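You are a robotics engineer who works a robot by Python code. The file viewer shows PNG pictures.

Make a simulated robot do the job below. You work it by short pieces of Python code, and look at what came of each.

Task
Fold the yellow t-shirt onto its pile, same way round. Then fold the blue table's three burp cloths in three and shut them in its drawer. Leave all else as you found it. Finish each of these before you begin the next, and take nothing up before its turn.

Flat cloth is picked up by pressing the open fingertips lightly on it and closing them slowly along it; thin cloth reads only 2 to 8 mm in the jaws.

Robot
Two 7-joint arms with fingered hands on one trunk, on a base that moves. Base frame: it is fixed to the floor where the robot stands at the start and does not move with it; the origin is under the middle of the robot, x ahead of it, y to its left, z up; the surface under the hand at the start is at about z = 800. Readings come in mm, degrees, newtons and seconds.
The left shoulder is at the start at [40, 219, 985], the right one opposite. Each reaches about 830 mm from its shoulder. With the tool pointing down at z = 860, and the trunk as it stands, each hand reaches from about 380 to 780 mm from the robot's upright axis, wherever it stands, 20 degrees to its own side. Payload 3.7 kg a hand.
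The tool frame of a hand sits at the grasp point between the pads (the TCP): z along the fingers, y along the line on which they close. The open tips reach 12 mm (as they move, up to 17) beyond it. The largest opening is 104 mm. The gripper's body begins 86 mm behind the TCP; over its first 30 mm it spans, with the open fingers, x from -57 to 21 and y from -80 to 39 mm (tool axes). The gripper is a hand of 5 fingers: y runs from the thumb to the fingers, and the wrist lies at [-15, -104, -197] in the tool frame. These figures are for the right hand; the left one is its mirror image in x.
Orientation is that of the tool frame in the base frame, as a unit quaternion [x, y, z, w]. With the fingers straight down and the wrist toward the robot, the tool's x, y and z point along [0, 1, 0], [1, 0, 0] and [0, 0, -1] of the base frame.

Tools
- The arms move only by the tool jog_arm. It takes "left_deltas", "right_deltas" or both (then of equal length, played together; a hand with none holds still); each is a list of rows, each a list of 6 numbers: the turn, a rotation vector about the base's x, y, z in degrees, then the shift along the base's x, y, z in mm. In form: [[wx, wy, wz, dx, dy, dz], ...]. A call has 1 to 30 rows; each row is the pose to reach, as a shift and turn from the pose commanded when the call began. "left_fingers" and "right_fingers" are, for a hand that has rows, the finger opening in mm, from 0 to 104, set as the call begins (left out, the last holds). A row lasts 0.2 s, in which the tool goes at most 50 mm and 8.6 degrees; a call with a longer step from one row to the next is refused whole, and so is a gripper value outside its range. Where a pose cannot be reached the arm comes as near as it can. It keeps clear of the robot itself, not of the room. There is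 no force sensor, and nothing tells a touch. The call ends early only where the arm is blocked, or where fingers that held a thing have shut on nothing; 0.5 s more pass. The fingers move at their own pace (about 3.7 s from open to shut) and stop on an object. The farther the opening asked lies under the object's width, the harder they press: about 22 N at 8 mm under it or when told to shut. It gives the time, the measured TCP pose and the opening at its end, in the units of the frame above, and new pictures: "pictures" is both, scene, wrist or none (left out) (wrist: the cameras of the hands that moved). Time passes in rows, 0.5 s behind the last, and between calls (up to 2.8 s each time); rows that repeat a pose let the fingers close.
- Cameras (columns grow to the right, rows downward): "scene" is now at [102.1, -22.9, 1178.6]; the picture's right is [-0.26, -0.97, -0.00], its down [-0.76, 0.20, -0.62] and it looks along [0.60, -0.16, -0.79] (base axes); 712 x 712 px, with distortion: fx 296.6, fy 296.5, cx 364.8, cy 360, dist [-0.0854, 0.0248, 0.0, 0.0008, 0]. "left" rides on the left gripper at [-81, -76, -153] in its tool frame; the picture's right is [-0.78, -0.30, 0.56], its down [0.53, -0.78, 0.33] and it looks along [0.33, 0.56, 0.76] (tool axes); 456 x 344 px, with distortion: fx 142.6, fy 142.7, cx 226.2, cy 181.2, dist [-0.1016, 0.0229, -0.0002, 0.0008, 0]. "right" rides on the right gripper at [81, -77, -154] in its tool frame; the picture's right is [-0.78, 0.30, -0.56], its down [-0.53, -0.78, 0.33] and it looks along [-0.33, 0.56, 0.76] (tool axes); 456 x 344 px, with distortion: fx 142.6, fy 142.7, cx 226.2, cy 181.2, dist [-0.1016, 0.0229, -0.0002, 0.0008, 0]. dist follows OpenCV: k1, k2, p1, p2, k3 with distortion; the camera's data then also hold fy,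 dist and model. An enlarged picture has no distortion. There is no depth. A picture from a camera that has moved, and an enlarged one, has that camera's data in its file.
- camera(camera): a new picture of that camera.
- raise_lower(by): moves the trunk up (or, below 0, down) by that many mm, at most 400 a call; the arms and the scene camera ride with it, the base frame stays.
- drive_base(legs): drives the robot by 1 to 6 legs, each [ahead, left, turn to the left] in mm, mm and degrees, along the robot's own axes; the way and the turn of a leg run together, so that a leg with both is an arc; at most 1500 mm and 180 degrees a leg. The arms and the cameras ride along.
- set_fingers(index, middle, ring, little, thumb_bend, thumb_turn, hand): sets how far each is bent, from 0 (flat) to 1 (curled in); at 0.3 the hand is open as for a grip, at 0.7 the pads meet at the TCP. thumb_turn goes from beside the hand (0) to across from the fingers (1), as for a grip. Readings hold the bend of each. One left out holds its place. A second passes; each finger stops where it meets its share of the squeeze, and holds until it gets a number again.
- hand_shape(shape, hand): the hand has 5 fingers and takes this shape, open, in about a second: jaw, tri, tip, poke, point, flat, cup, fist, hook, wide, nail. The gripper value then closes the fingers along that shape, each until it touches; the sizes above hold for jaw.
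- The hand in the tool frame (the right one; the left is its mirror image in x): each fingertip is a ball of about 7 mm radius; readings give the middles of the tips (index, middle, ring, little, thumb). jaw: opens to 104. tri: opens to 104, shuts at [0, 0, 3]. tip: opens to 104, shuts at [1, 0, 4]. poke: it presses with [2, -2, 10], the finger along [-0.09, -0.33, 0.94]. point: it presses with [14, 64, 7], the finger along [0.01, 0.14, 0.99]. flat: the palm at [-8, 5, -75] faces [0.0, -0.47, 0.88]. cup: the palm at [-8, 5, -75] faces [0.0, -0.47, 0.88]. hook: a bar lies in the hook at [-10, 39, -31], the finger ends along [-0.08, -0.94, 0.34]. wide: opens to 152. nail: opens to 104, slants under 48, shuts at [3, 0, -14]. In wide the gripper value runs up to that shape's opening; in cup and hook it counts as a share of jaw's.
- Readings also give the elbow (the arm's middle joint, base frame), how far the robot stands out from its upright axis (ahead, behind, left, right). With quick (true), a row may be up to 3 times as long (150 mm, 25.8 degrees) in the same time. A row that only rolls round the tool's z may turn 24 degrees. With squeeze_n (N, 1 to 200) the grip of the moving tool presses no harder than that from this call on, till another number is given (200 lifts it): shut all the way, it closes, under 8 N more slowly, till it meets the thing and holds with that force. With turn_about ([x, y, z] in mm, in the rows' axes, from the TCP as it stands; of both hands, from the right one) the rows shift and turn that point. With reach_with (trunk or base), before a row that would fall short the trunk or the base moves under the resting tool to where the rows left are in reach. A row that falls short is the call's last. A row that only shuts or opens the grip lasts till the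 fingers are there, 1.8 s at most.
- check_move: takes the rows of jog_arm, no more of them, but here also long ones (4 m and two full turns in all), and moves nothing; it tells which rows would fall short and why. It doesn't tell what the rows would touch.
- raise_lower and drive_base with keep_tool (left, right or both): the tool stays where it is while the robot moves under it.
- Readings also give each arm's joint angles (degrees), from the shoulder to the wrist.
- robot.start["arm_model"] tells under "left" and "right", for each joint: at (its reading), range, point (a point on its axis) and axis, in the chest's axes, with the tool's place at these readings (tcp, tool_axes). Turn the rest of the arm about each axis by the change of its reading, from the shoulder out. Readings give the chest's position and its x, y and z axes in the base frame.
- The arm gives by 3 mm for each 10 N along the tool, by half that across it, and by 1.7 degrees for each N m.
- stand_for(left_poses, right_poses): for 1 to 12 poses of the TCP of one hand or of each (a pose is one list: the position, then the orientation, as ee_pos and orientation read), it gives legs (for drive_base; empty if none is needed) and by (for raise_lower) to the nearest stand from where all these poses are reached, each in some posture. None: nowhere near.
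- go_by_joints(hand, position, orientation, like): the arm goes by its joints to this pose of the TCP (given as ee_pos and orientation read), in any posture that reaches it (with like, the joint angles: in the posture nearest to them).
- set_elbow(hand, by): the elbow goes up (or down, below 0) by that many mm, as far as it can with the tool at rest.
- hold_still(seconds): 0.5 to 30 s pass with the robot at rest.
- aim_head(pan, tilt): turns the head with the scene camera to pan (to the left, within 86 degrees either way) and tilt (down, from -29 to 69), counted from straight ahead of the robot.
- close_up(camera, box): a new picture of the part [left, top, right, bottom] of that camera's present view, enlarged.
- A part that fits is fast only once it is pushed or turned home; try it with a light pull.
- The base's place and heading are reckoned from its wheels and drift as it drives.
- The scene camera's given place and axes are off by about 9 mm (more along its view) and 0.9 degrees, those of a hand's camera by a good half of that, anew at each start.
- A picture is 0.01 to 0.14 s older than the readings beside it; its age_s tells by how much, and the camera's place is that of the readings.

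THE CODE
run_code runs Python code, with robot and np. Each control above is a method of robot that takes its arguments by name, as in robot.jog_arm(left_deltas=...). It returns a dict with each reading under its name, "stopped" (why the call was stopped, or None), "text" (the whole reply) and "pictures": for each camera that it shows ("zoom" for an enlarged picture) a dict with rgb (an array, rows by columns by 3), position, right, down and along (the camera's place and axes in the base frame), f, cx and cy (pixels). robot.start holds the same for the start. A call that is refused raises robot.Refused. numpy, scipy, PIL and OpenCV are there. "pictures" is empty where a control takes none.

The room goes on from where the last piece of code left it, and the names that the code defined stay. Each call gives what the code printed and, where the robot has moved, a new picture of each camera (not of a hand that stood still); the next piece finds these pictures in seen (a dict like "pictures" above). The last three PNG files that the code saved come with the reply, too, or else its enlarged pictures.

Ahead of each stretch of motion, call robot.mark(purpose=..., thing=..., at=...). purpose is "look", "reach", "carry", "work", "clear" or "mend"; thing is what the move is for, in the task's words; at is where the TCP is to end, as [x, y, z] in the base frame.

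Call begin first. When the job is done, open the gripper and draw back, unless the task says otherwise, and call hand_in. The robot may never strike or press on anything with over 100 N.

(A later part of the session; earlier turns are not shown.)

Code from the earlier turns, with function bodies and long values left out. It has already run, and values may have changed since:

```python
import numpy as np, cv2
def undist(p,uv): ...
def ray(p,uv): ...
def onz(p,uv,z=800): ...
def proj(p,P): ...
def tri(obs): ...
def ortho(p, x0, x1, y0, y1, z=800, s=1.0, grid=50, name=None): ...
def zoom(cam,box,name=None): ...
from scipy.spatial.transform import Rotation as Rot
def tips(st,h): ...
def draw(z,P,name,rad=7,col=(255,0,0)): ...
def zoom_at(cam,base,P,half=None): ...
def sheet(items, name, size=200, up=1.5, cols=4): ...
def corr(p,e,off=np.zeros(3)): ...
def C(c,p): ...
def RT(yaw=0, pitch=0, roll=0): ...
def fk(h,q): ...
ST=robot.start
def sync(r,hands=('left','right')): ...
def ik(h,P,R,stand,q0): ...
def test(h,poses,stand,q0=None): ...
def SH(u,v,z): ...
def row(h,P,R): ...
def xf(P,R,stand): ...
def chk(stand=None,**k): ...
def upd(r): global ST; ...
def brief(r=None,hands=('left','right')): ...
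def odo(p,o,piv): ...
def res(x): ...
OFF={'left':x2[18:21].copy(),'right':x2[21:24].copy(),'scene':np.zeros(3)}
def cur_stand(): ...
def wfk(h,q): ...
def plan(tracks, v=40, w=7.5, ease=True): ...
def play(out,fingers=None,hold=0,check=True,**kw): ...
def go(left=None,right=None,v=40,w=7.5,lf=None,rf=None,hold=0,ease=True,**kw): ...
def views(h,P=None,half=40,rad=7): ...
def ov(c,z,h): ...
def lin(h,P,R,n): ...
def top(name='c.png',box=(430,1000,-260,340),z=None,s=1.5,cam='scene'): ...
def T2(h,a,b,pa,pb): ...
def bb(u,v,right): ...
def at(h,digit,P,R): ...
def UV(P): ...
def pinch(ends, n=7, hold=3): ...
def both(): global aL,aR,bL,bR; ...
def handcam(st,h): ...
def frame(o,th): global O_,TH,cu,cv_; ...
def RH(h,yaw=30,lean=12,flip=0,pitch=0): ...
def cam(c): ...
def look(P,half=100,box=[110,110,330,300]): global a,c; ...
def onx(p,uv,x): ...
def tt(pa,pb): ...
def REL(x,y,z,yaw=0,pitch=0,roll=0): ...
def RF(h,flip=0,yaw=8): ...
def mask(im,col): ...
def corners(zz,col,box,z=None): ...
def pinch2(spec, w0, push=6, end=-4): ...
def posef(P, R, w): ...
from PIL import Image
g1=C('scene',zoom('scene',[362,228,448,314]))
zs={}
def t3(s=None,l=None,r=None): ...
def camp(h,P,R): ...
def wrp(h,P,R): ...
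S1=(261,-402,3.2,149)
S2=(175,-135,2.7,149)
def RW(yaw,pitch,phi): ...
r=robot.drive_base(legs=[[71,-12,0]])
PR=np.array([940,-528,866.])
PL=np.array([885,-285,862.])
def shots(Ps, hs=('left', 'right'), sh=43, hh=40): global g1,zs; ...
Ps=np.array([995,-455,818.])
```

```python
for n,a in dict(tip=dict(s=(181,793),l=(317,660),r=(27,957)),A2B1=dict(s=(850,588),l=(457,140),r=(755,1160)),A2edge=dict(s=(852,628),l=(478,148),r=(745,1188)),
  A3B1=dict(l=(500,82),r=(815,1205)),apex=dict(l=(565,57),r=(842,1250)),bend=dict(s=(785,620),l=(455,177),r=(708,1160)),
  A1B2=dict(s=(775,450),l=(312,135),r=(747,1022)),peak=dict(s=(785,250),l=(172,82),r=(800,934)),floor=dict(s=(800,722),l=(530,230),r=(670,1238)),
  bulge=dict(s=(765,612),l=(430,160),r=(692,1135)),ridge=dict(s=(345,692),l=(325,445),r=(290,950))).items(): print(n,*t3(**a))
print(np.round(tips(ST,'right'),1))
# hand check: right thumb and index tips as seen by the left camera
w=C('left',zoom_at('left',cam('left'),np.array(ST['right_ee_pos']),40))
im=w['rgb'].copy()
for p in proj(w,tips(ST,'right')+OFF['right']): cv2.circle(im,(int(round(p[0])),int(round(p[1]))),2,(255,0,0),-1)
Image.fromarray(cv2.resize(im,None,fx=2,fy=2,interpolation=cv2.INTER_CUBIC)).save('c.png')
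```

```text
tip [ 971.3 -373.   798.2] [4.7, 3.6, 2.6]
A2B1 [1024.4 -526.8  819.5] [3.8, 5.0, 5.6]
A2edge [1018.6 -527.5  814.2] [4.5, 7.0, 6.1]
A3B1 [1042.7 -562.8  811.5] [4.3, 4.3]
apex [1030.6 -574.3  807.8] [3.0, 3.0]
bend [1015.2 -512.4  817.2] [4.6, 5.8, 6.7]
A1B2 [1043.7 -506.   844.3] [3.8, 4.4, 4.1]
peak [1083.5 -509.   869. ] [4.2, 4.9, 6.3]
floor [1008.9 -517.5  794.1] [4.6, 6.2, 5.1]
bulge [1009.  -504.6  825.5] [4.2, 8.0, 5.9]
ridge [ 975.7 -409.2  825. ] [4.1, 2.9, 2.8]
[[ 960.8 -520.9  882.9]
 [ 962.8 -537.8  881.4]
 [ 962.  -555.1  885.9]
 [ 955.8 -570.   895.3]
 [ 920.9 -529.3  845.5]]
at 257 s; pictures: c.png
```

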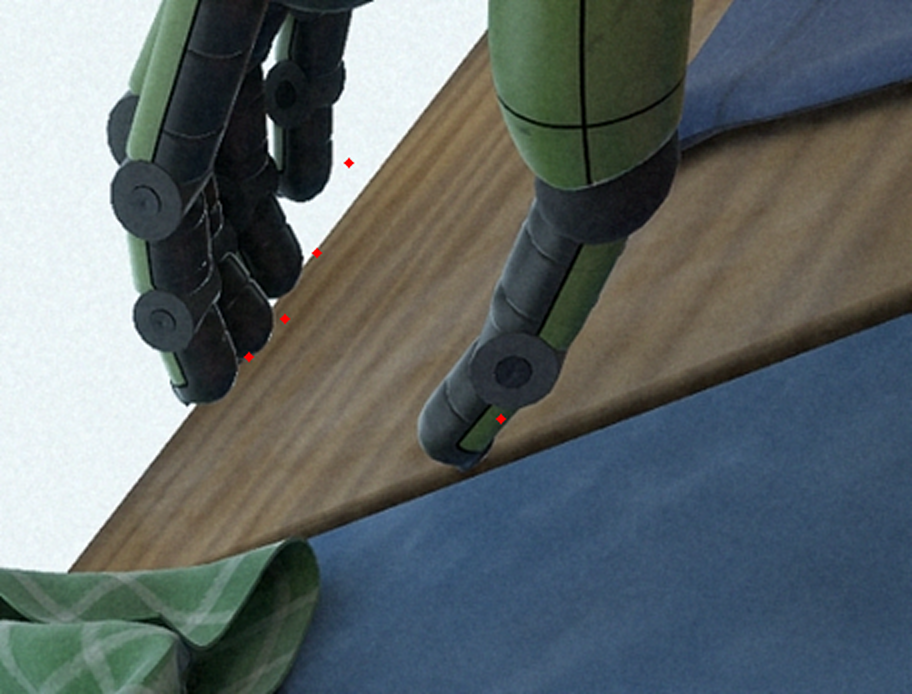

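```python
def rotfix(p,Ps,uvs):
    a=ray(p,np.array(uvs,float)); b=np.array(Ps)-p['position']; b/=np.linalg.norm(b,axis=1)[:,None]
    a=a/np.linalg.norm(a,axis=1)[:,None]
    a=a.mean(0);b=b.mean(0); v=np.cross(a,b)/np.linalg.norm(a)/np.linalg.norm(b); return Rot.from_rotvec(v)
def rotc(p,R):
    q=dict(p)
    for k in ('right','down','along'): q[k]=R.apply(p[k])
    return q
tp=tips(ST,'right')
Rl=rotfix(w,tp,(np.array([(205,372),(243,330),(275,268),(303,175),(452,432)])+.5)/2-.5); print(np.degrees(Rl.as_rotvec()))
print('scene idx',(proj(g1,tp)+.5)*1200/712)
print('right',(proj(zs['right'],tp)+.5)*2+[0,694])
zs0=dict(zs); zs['left']=rotc(zs0['left'],Rl)
for n,a in dict(tip=dict(s=(181,793),l=(317,660),r=(27,957)),A2B1=dict(s=(850,588),l=(457,140),r=(755,1160)),A2edge=dict(s=(852,628),l=(478,148),r=(745,1188)),
  A3B1=dict(l=(500,82),r=(815,1205)),apex=dict(l=(565,57),r=(842,1250)),bend=dict(s=(785,620),l=(455,177),r=(708,1160)),
  A1B2=dict(s=(775,450),l=(312,135),r=(747,1022)),floor=dict(s=(800,722),l=(530,230),r=(670,1238)),
  bulge=dict(s=(765,612),l=(430,160),r=(692,1135))).items(): print(n,*t3(**a),'| l+r',t3(**{k:v for k,v in a.items() if k!='s'})[0])
```

```text
[ 0.   0.6 -1.8]
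scene idx [[ 905.5  522.5]
 [ 985.3  525.1]
 [1073.7  512.3]
 [1160.6  495.1]
 [ 931.1  790.1]]
right [[ 897.1 1056.6]
 [ 952.2 1100.1]
 [1025.4 1127.9]
 [1112.1 1145.1]
 [ 833.4 1327.5]]
tip [ 961.3 -375.6  803.4] [5.2, 1.9, 3.8] | l+r [ 963.4 -378.6  802.6]
A2B1 [1008.  -524.1  825.9] [3.9, 1.5, 2.9] | l+r [1011.7 -528.4  822.8]
A2edge [1002.7 -524.8  820.7] [2.8, 0.5, 3.3] | l+r [1008.6 -530.1  817.1]
A3B1 [1010.7 -549.8  822.4] [0.6, 0.6] | l+r [1010.7 -549.8  822.4]
apex [ 998.2 -559.1  819.7] [0.8, 0.8] | l+r [ 998.2 -559.1  819.7]
bend [ 999.4 -510.2  823.6] [4.4, 0.6, 4.3] | l+r [1006.  -516.4  819.2]
A1B2 [1027.5 -504.5  849.3] [3.2, 1.9, 2.0] | l+r [1028.8 -506.8  847.9]
floor [ 992.9 -514.9  801.7] [2.3, 0.6, 2.7] | l+r [ 998.3 -519.5  798.2]
bulge [ 994.1 -502.9  831.3] [2.5, 2.0, 3.8] | l+r [ 998.1 -506.5  828.9]
at 257 s; pictures: none, as the robot has not moved
```

```python
g0=g1
g1=rotc(g0,rotfix(g0,tp[:1],(np.array([(848,528)])+.5)*712/1200-.5))
zs['right']=dict(zs0['right']); zs['right']['position']=np.array(zs0['right']['position'])-OFF['right']
print('right',(proj(zs['right'],tp)+.5)*2+[0,694])
for n,a in dict(A2B1=dict(s=(850,588),l=(457,140),r=(755,1160)),A2edge=dict(s=(852,628),l=(478,148),r=(745,1188)),
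  A3B1=dict(l=(500,82),r=(815,1205)),apex=dict(l=(565,57),r=(842,1250)),bend=dict(s=(785,620),l=(455,177),r=(708,1160)),
  A1B2=dict(s=(775,450),l=(312,135),r=(747,1022)),floor=dict(s=(800,722),l=(530,230),r=(670,1238)),
  bulge=dict(s=(765,612),l=(430,160),r=(692,1135))).items(): print(n,*t3(**a))
```

```text
right [[ 878.5 1043.6]
 [ 934.5 1087.9]
 [1008.5 1116. ]
 [1095.6 1133.1]
 [ 811.2 1314.7]]
A2B1 [1022.1 -537.   818.7] [1.5, 1.3, 0.3]
A2edge [1016.8 -537.8  813.1] [0.2, 0.7, 0.8]
A3B1 [1019.3 -558.5  818.3] [0.5, 0.5]
apex [1006.6 -568.3  815.4] [0.9, 0.9]
bend [1013.2 -522.4  816.3] [1.6, 0.3, 1.3]
A1B2 [1040.8 -515.9  843.9] [1.0, 1.5, 1.5]
floor [1006.9 -527.6  793. ] [0.3, 0.1, 0.4]
bulge [1007.1 -514.5  824.6] [0.6, 2.4, 2.5]
at 257 s; pictures: none, as the robot has not moved
```

```python
def thumbpose(P,R,w): return (np.array(P,float)-R.apply([0,-(w/2+7),2.3]),R)
def fingpose(P,R,w,h='right'): return (np.array(P,float)-R.apply([-2.2 if h=='right' else 2.2,w/2+7,4]),R)
Rg=RT(0,48)
p1=thumbpose((958,-531,832),RT(2,46),64);p2=thumbpose((990,-531,817),Rg,64)
print(p2[0],wrp('right',*p2),camp('right',*p2))
robot.mark(purpose='reach',thing='green burp cloth',at=p2[0].tolist())
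go(right=[p1,p2],rf=64,v=14)
brief(hands=['right']); print(np.round(tips(ST,'right'),1))
shots(np.array([1010,-525,825.]),sh=40,hh=40)
```

```text
[1014.4 -531.   847.5] [ 798.4 -546.   902.1] [ 848.4 -450.   893.3]
t 258.8 base [253.9, -398.5, 3.4] chest [261.0, -401.4, 1133.5]
right [1014.7 -530.4  847.8] d [0.3 0.6 0.3] w 63.6 q [ 64.  25. -87.  63. -30. -44. 112.] elb [ 581. -721. 1003.]
[[1043.1 -524.2  873.7]
 [1043.6 -541.1  874.4]
 [1041.7 -557.9  876.6]
 [1034.6 -573.   887.4]
 [ 990.  -530.3  816. ]]
at 259 s; pictures: scene, right, a.png, b.png
```

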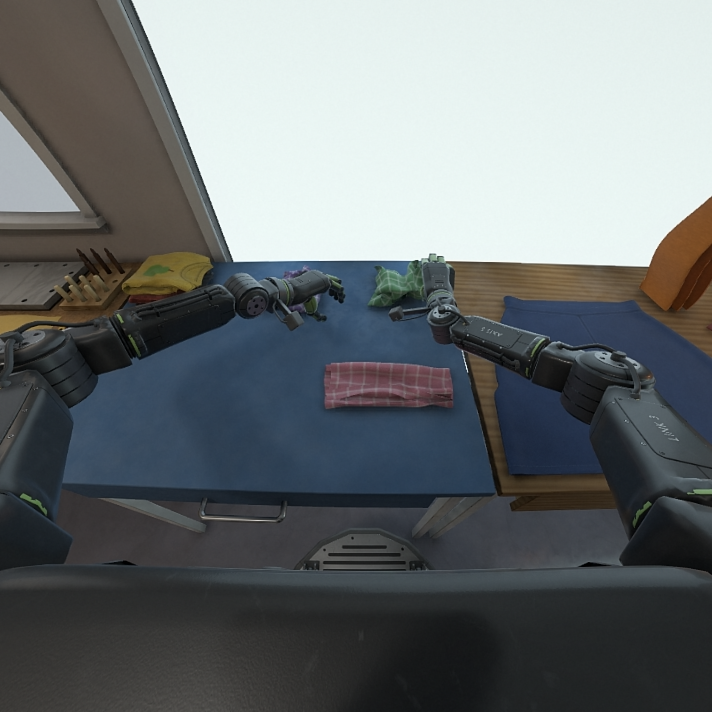

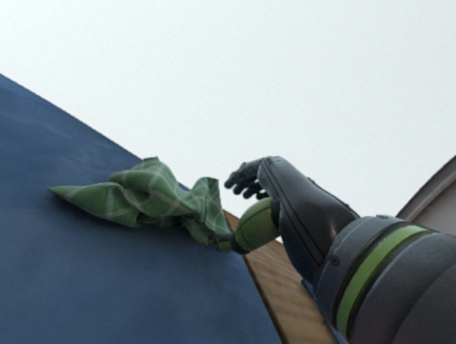

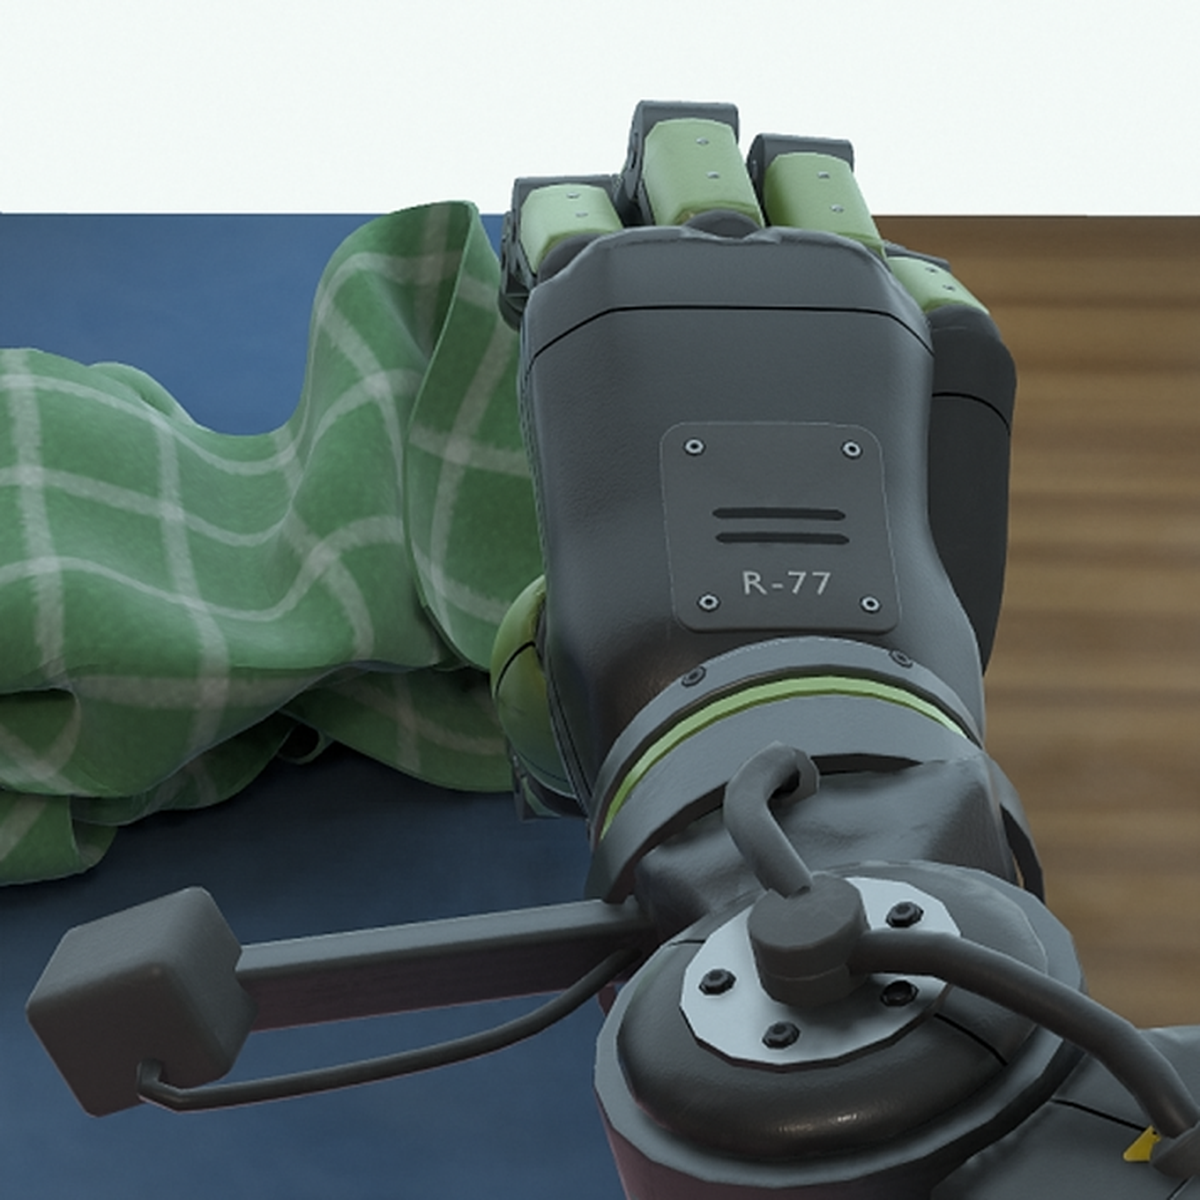

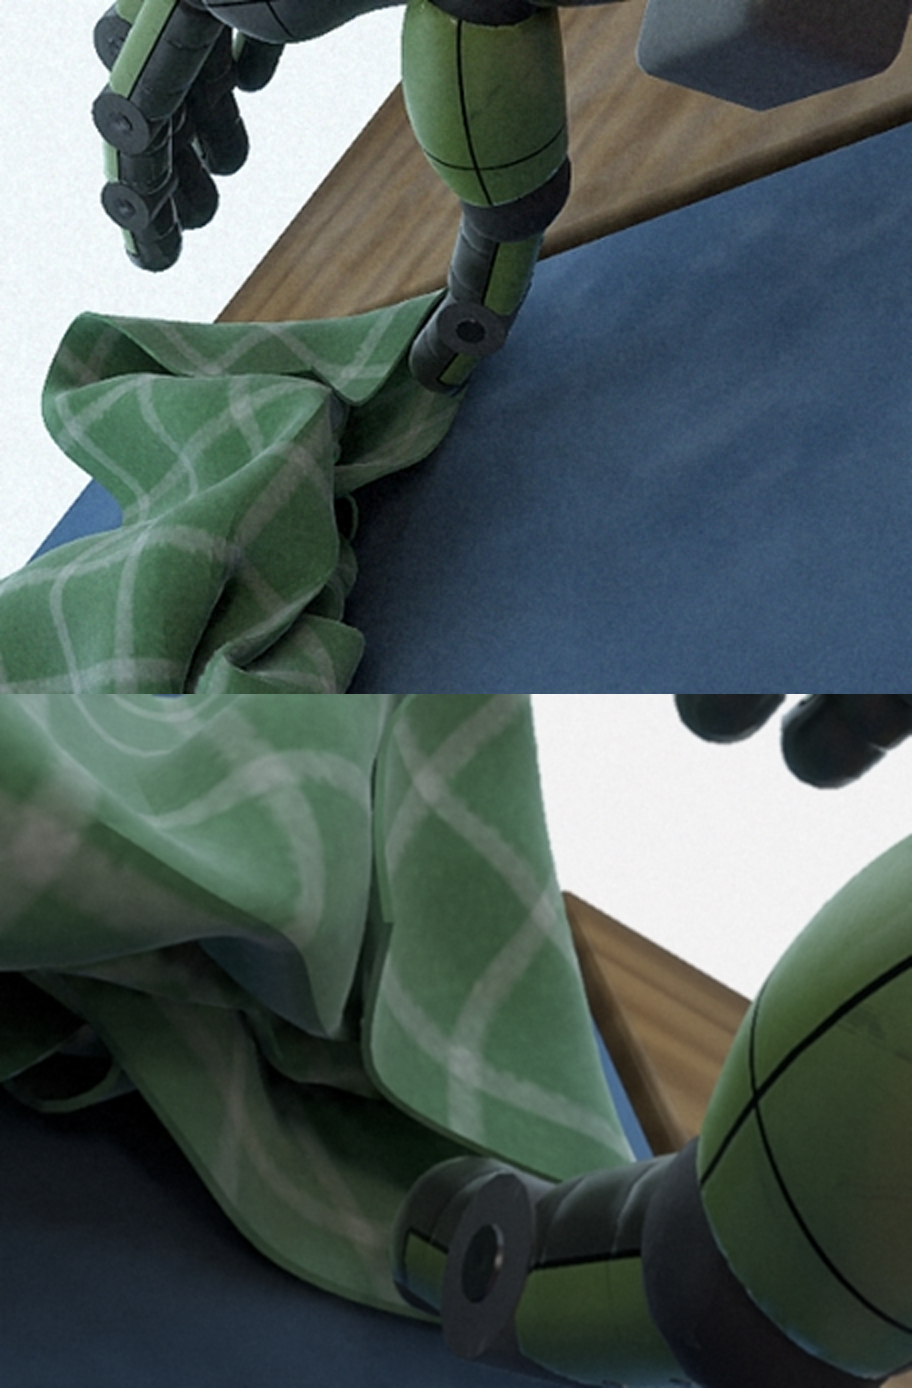

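```python
tp=tips(ST,'right')
zs['right']['position']=np.array(zs['right']['position'])-OFF['right']
print('right',(proj(zs['right'],tp)+.5)*2+[0,694])
zs['left']=rotc(zs['left'],rotfix(zs['left'],tp[[0,4]],(np.array([(155,245),(440,362)])+.5)/2-.5))
print('left',(proj(zs['left'],tp)+.5)*2)
for n,a in dict(thumb=dict(l=(440,362),r=(455,1228)),A2edge=dict(l=(378,385),r=(462,1140)),A2B1=dict(l=(362,372),r=(465,1070)),bend=dict(l=(357,403),r=(380,1085)),tip=dict(l=(312,370),r=(388,922)),
   bulge=dict(l=(332,390),r=(335,1035)),floor=dict(l=(440,455),r=(270,1260)),A1B2=dict(l=(215,365),r=(425,790)),A2B2=dict(l=(255,326),r=(545,905))).items(): print(n,*t3(**a))
```

```text
right [[ 623.1  626.2]
 [ 720.3  687.1]
 [ 824.1  742.7]
 [ 970.9  755.4]
 [ 454.8 1243.1]]
left [[157.7 245.9]
 [189.5 203.1]
 [223.2 153.6]
 [247.8  71.5]
 [438.4 361.9]]
thumb [ 988.2 -528.5  817.4] [0.9, 0.9]
A2edge [1023.6 -541.7  809. ] [0.7, 0.7]
A2B1 [1015.7 -532.   820. ] [1.5, 1.5]
bend [1013.8 -523.4  815.4] [0.4, 0.4]
tip [1003.1 -507.6  836.7] [0.9, 0.9]
bulge [1003.5 -510.5  825.7] [2.0, 2.0]
floor [ 994.3 -517.4  799.8] [2.3, 2.3]
A1B2 [1040.4 -515.   841.8] [0.3, 0.3]
A2B2 [1054.2 -545.3  833.5] [1.1, 1.1]
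at 259 s; pictures: none, as the robot has not moved
```

```python
L=[thumbpose(p,Rg,64) for p in [(996,-531,812),(1002,-531,809),(1008,-531,808),(1014,-531,808),(1019,-531,809)]]
play({'right':L})
brief(hands=['right']); print(np.round(tips(ST,'right'),1))
shots(np.array([1015,-525,825.]),sh=40,hh=40)
```

```text
t 260.3 base [253.9, -398.5, 3.4] chest [261.1, -401.2, 1133.5]
right [1043.3 -529.9  839.4] d [-0.1  1.1 -0.1] w 63.8 q [ 64.  19. -86.  49. -35. -37. 116.] elb [ 589. -688. 1000.]
[[1071.7 -523.7  865.3]
 [1072.2 -540.6  866. ]
 [1070.3 -557.4  868.2]
 [1063.2 -572.5  879. ]
 [1018.6 -529.8  807.6]]
at 260 s; pictures: scene, right, a.png, b.png
```

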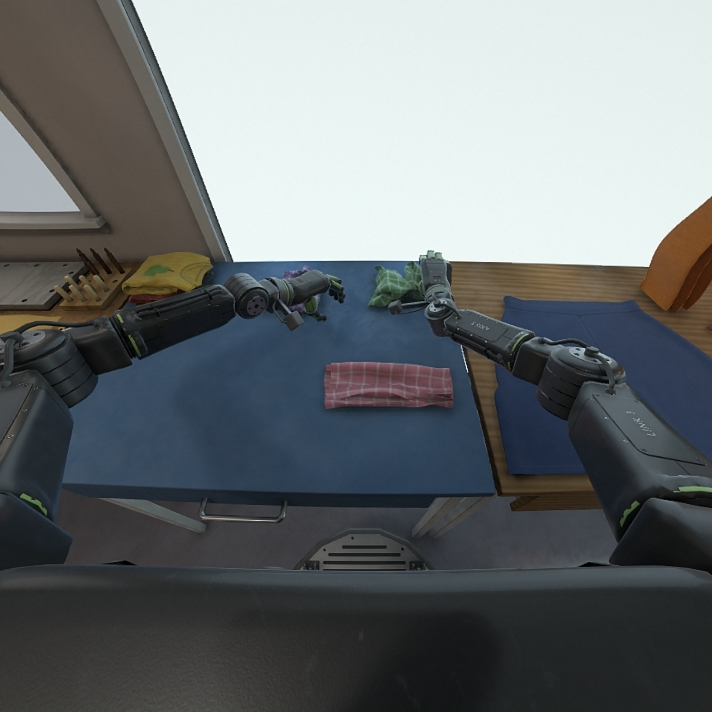

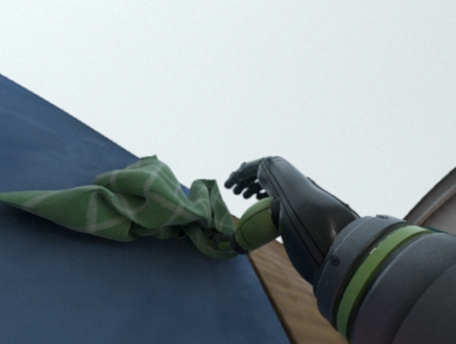

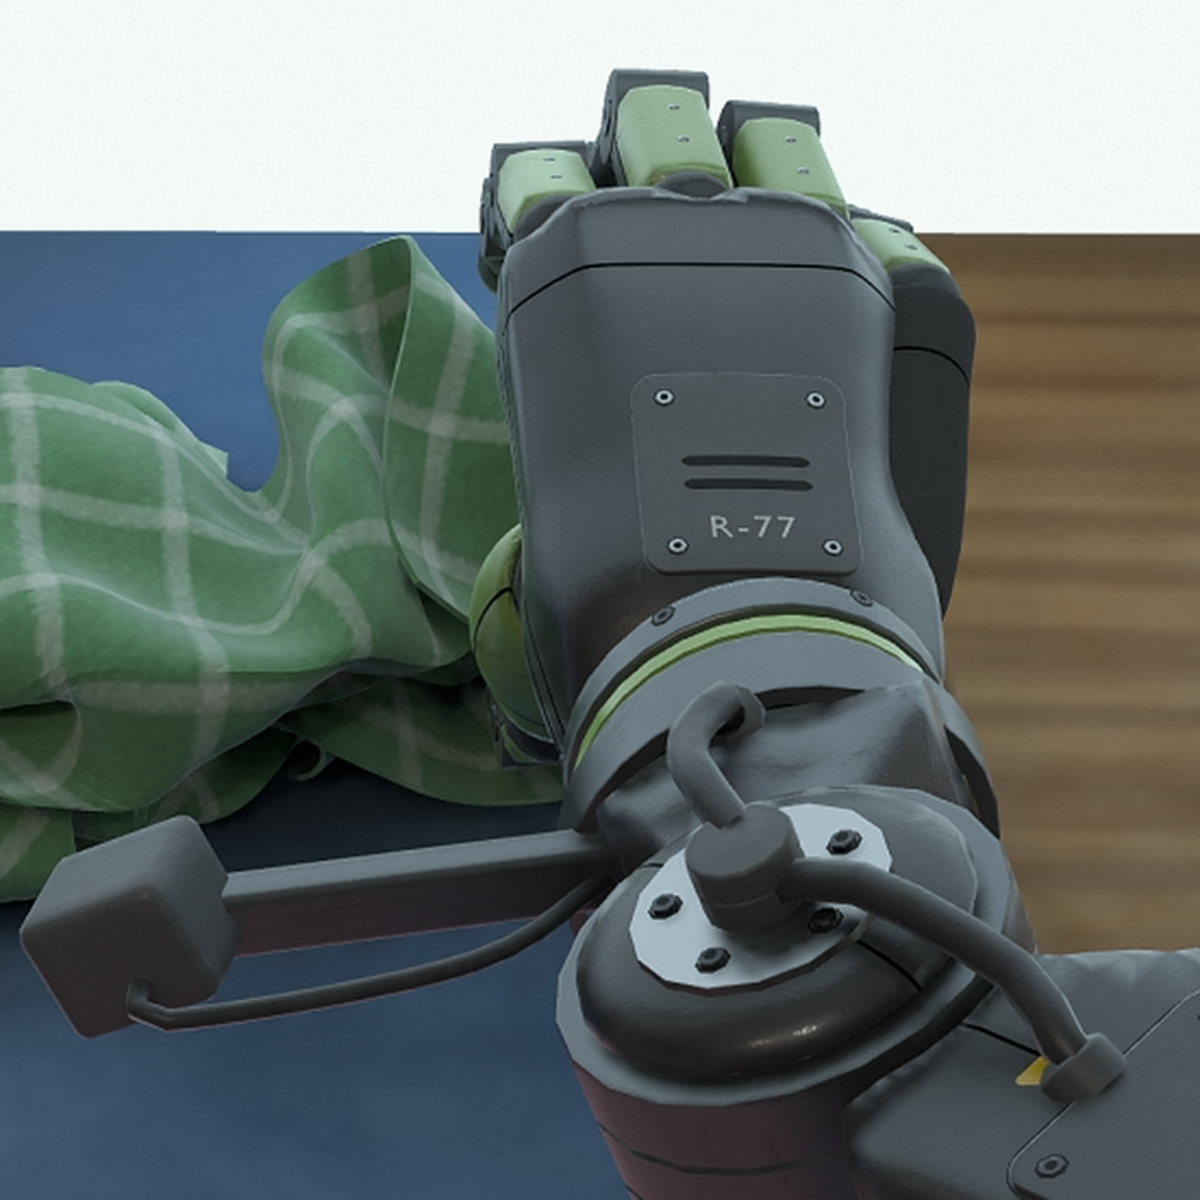

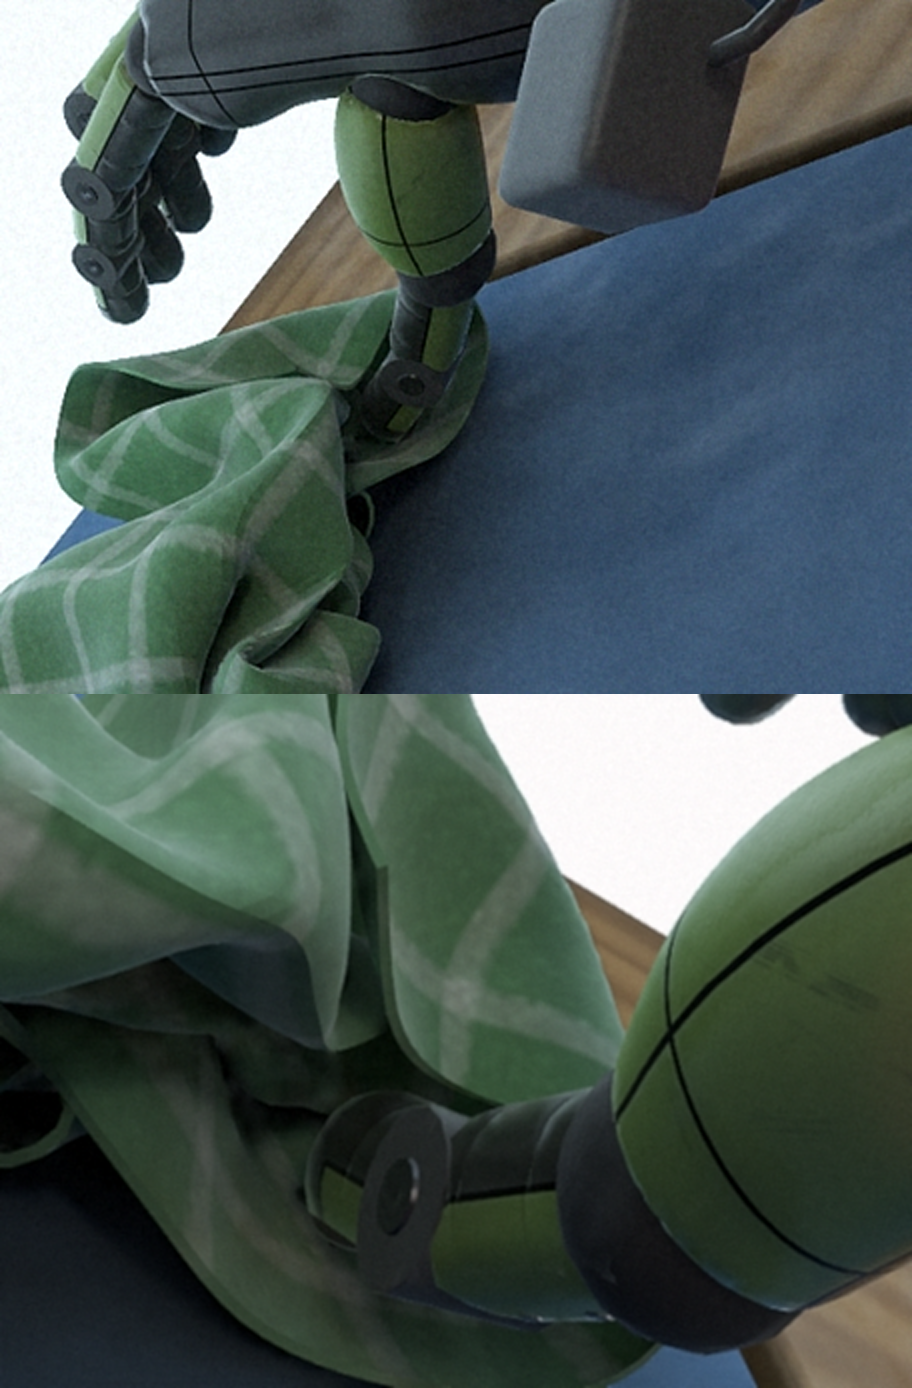

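```python
a=thumbpose((1023,-532,814),Rg,56); b_=thumbpose((1035,-533,830),Rg,0)
L=[thumbpose((1022,-531.5,812),Rg,62),a]+[(a[0]+(b_[0]-a[0])*k/9,Rg) for k in range(1,10)]
play({'right':L},{'right':0},hold=3)
brief(hands=['right']); print(ST['right_fingertips'])
robot.mark(purpose='work',thing='green burp cloth',at=[1020,-545,880])
go(right=[((1018,-545,882),RT(0,46))],v=18)
print(ST['right_fingertips'])
shots(np.array([1015,-535,865.]),sh=45,hh=50)
```

```text
t 263.3 base [253.9, -398.5, 3.4] chest [261.0, -401.3, 1133.5]
right [1038.6 -532.6  837.4] d [0.6 0.4 0.7] w 0.0 q [ 63.  20. -86.  51. -35. -38. 116.] elb [ 587. -695.  998.]
[[7.1, 1.6, 4.0], [-7.4, 1.2, 4.7], [-28.2, 0.2, 0.4], [-42.7, 0.6, -12.1], [0.6, -9.0, 3.9]]
[[7.1, 1.6, 4.0], [-7.4, 1.2, 4.7], [-28.2, 0.2, 0.4], [-42.7, 0.6, -12.1], [0.6, -9.0, 3.9]]
at 265 s; pictures: scene, right, a.png, b.png
```

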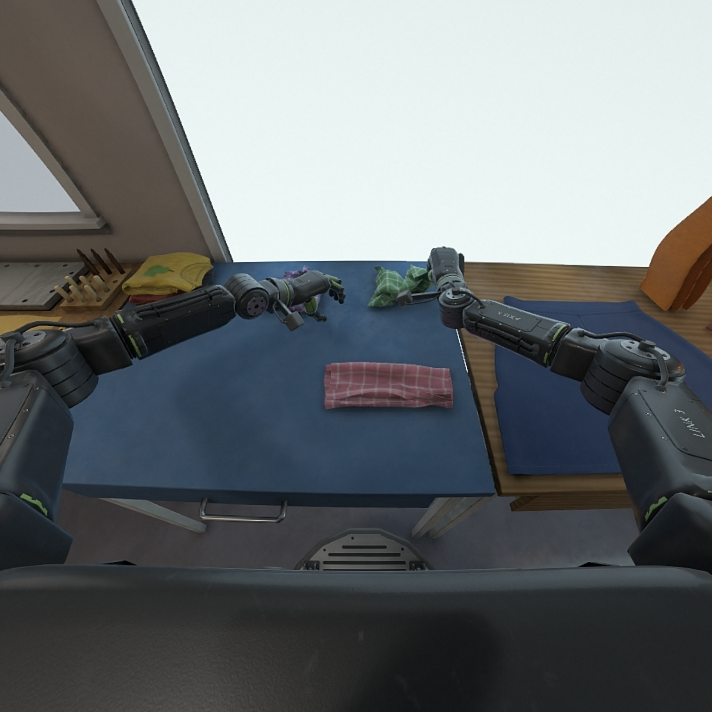

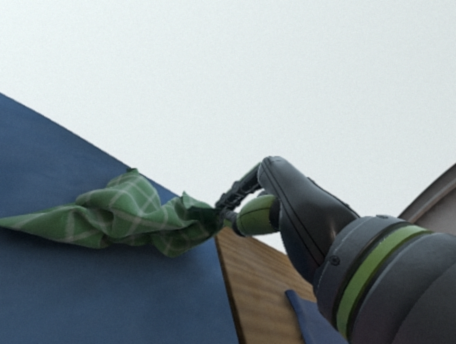

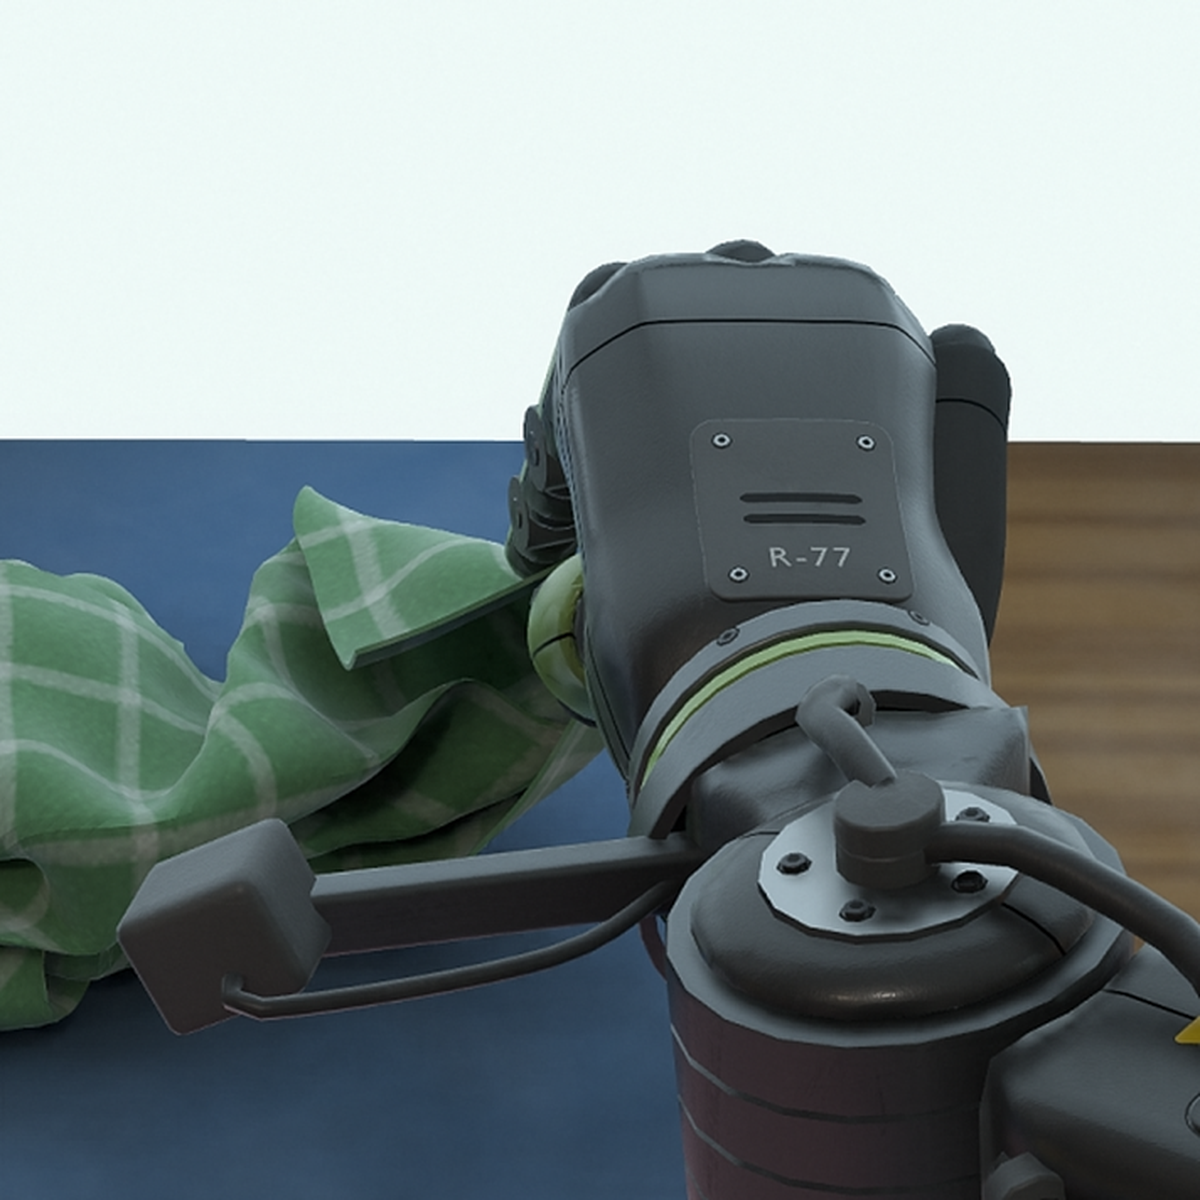

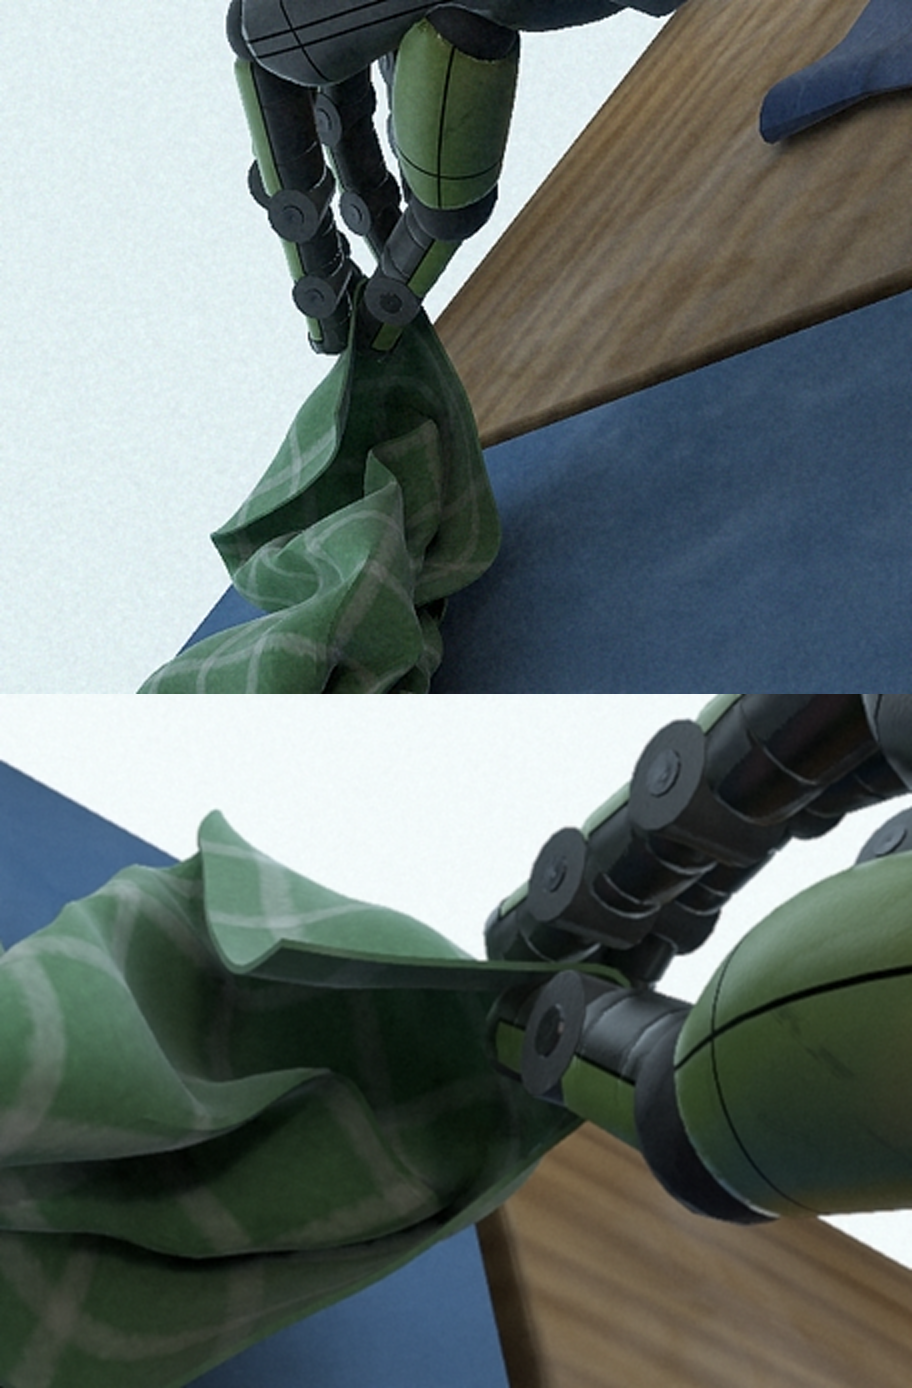

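```python
robot.mark(purpose='work',thing='green burp cloth',at=[885,-470,1235])
go(right=[((975,-520,1030),RT(3,42)),((885,-470,1235),RT(8,38))],left=[((830,-255,950),RT(-35,28,-15)),((770,-240,1050),RT(-25,30,-40))],v=36,lf=60)
brief()
b=cam('scene'); Pm=np.array([885,-440,1030.])
g1=C('scene',zoom_at('scene',b,Pm,130)); Image.fromarray(g1['rgb']).resize((1200,1200),Image.LANCZOS).save('a.png')
```

```text
t 268.2 base [253.8, -398.5, 3.4] chest [259.8, -401.2, 1133.0]
left [ 769.4 -240.1 1049.7] d [-0.6 -0.1 -0.3] w 58.4 q [ 70.  62. -66. 102. 129. -31. -13.] elb [ 428.   99. 1085.]
right [ 884.  -470.1 1236.6] d [-1.  -0.1  1.6] w 0.0 q [110.  35. -80.  97.  44. -70.  64.] elb [ 573. -768. 1231.]
at 269 s; pictures: scene, right, left, a.png
```

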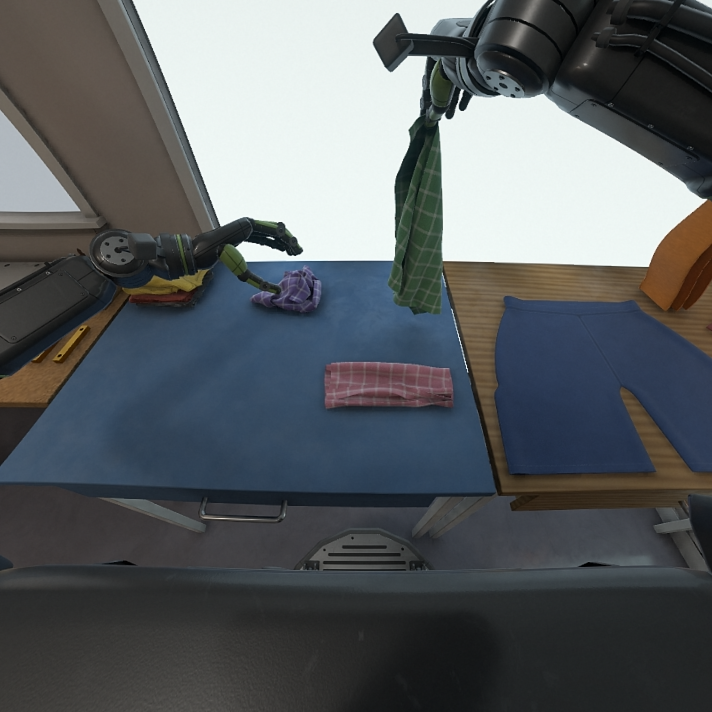

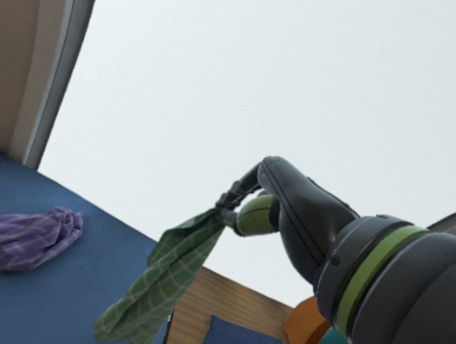

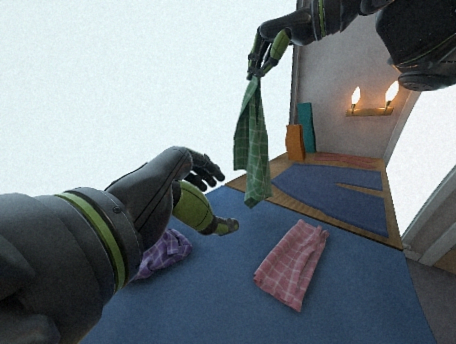

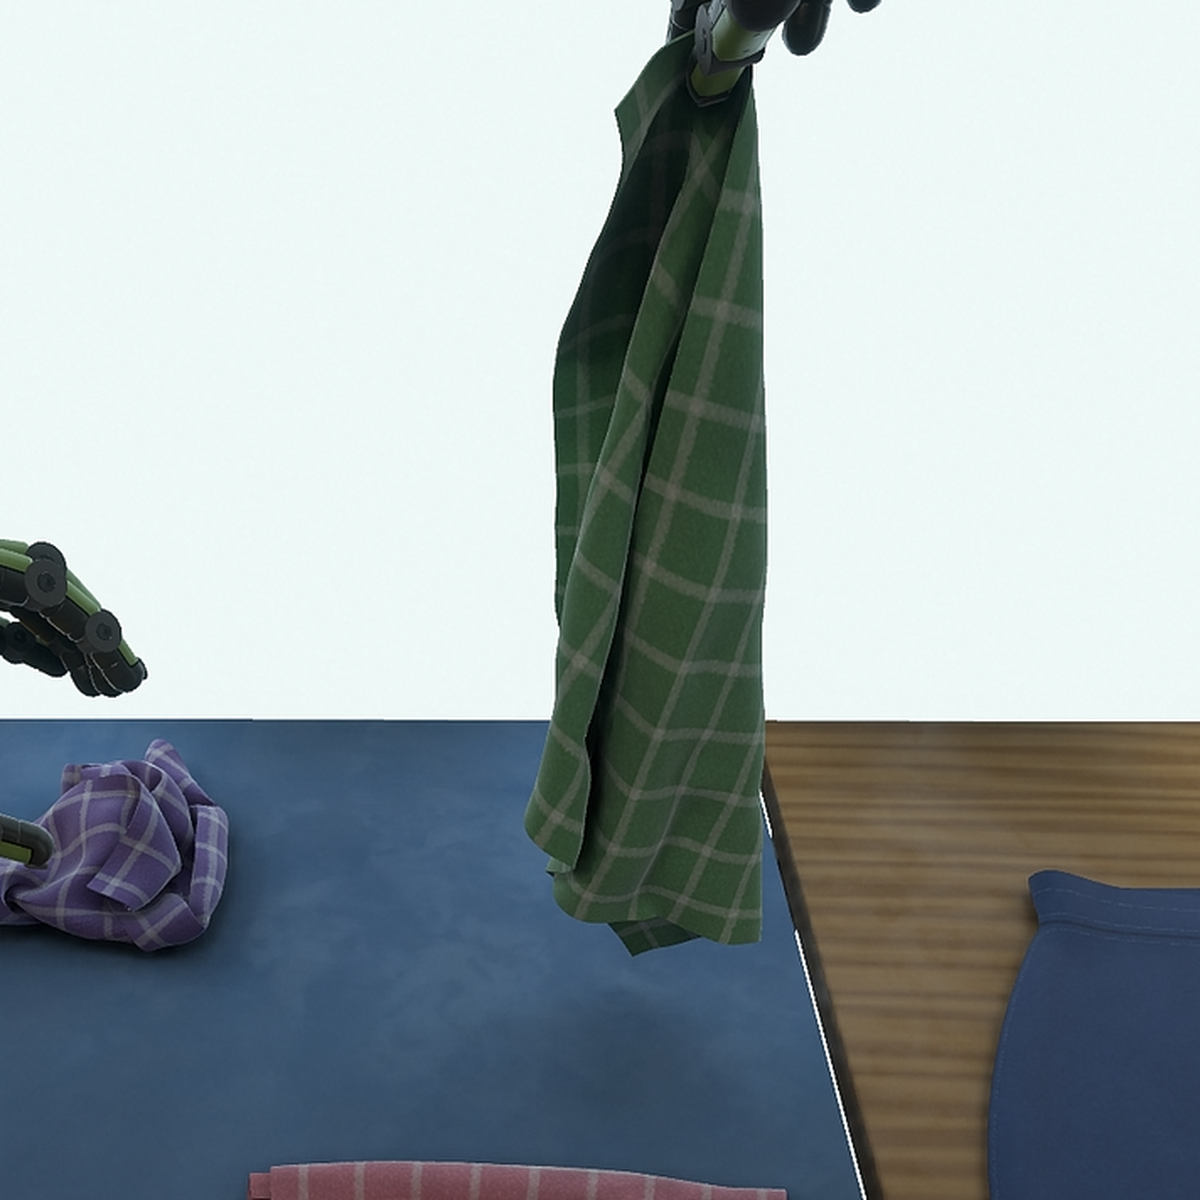

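```python
b=cam('left'); zs={}
zs['left']=C('left',zoom('left',[170,62,370,213]))
b=cam('right'); zs['right']=C('right',zoom('right',[70,193,270,344]))
Image.fromarray(np.vstack([cv2.resize(zs[h]['rgb'],None,fx=2,fy=2,interpolation=cv2.INTER_CUBIC) for h in ('left','right')])).save('b.png')
z1=C('left',zoom('left',[200,135,300,210])); z2=C('left',zoom('left',[200,65,300,140]))
Image.fromarray(np.vstack([cv2.resize(z['rgb'],None,fx=2,fy=2,interpolation=cv2.INTER_CUBIC) for z in (z2,z1)])).save('c.png')
print(zs['left']['rgb'].shape,z1['rgb'].shape,z2['rgb'].shape)
```

```text
(347, 456, 3) (347, 456, 3) (347, 456, 3)
at 273 s; pictures: b.png, c.png
```

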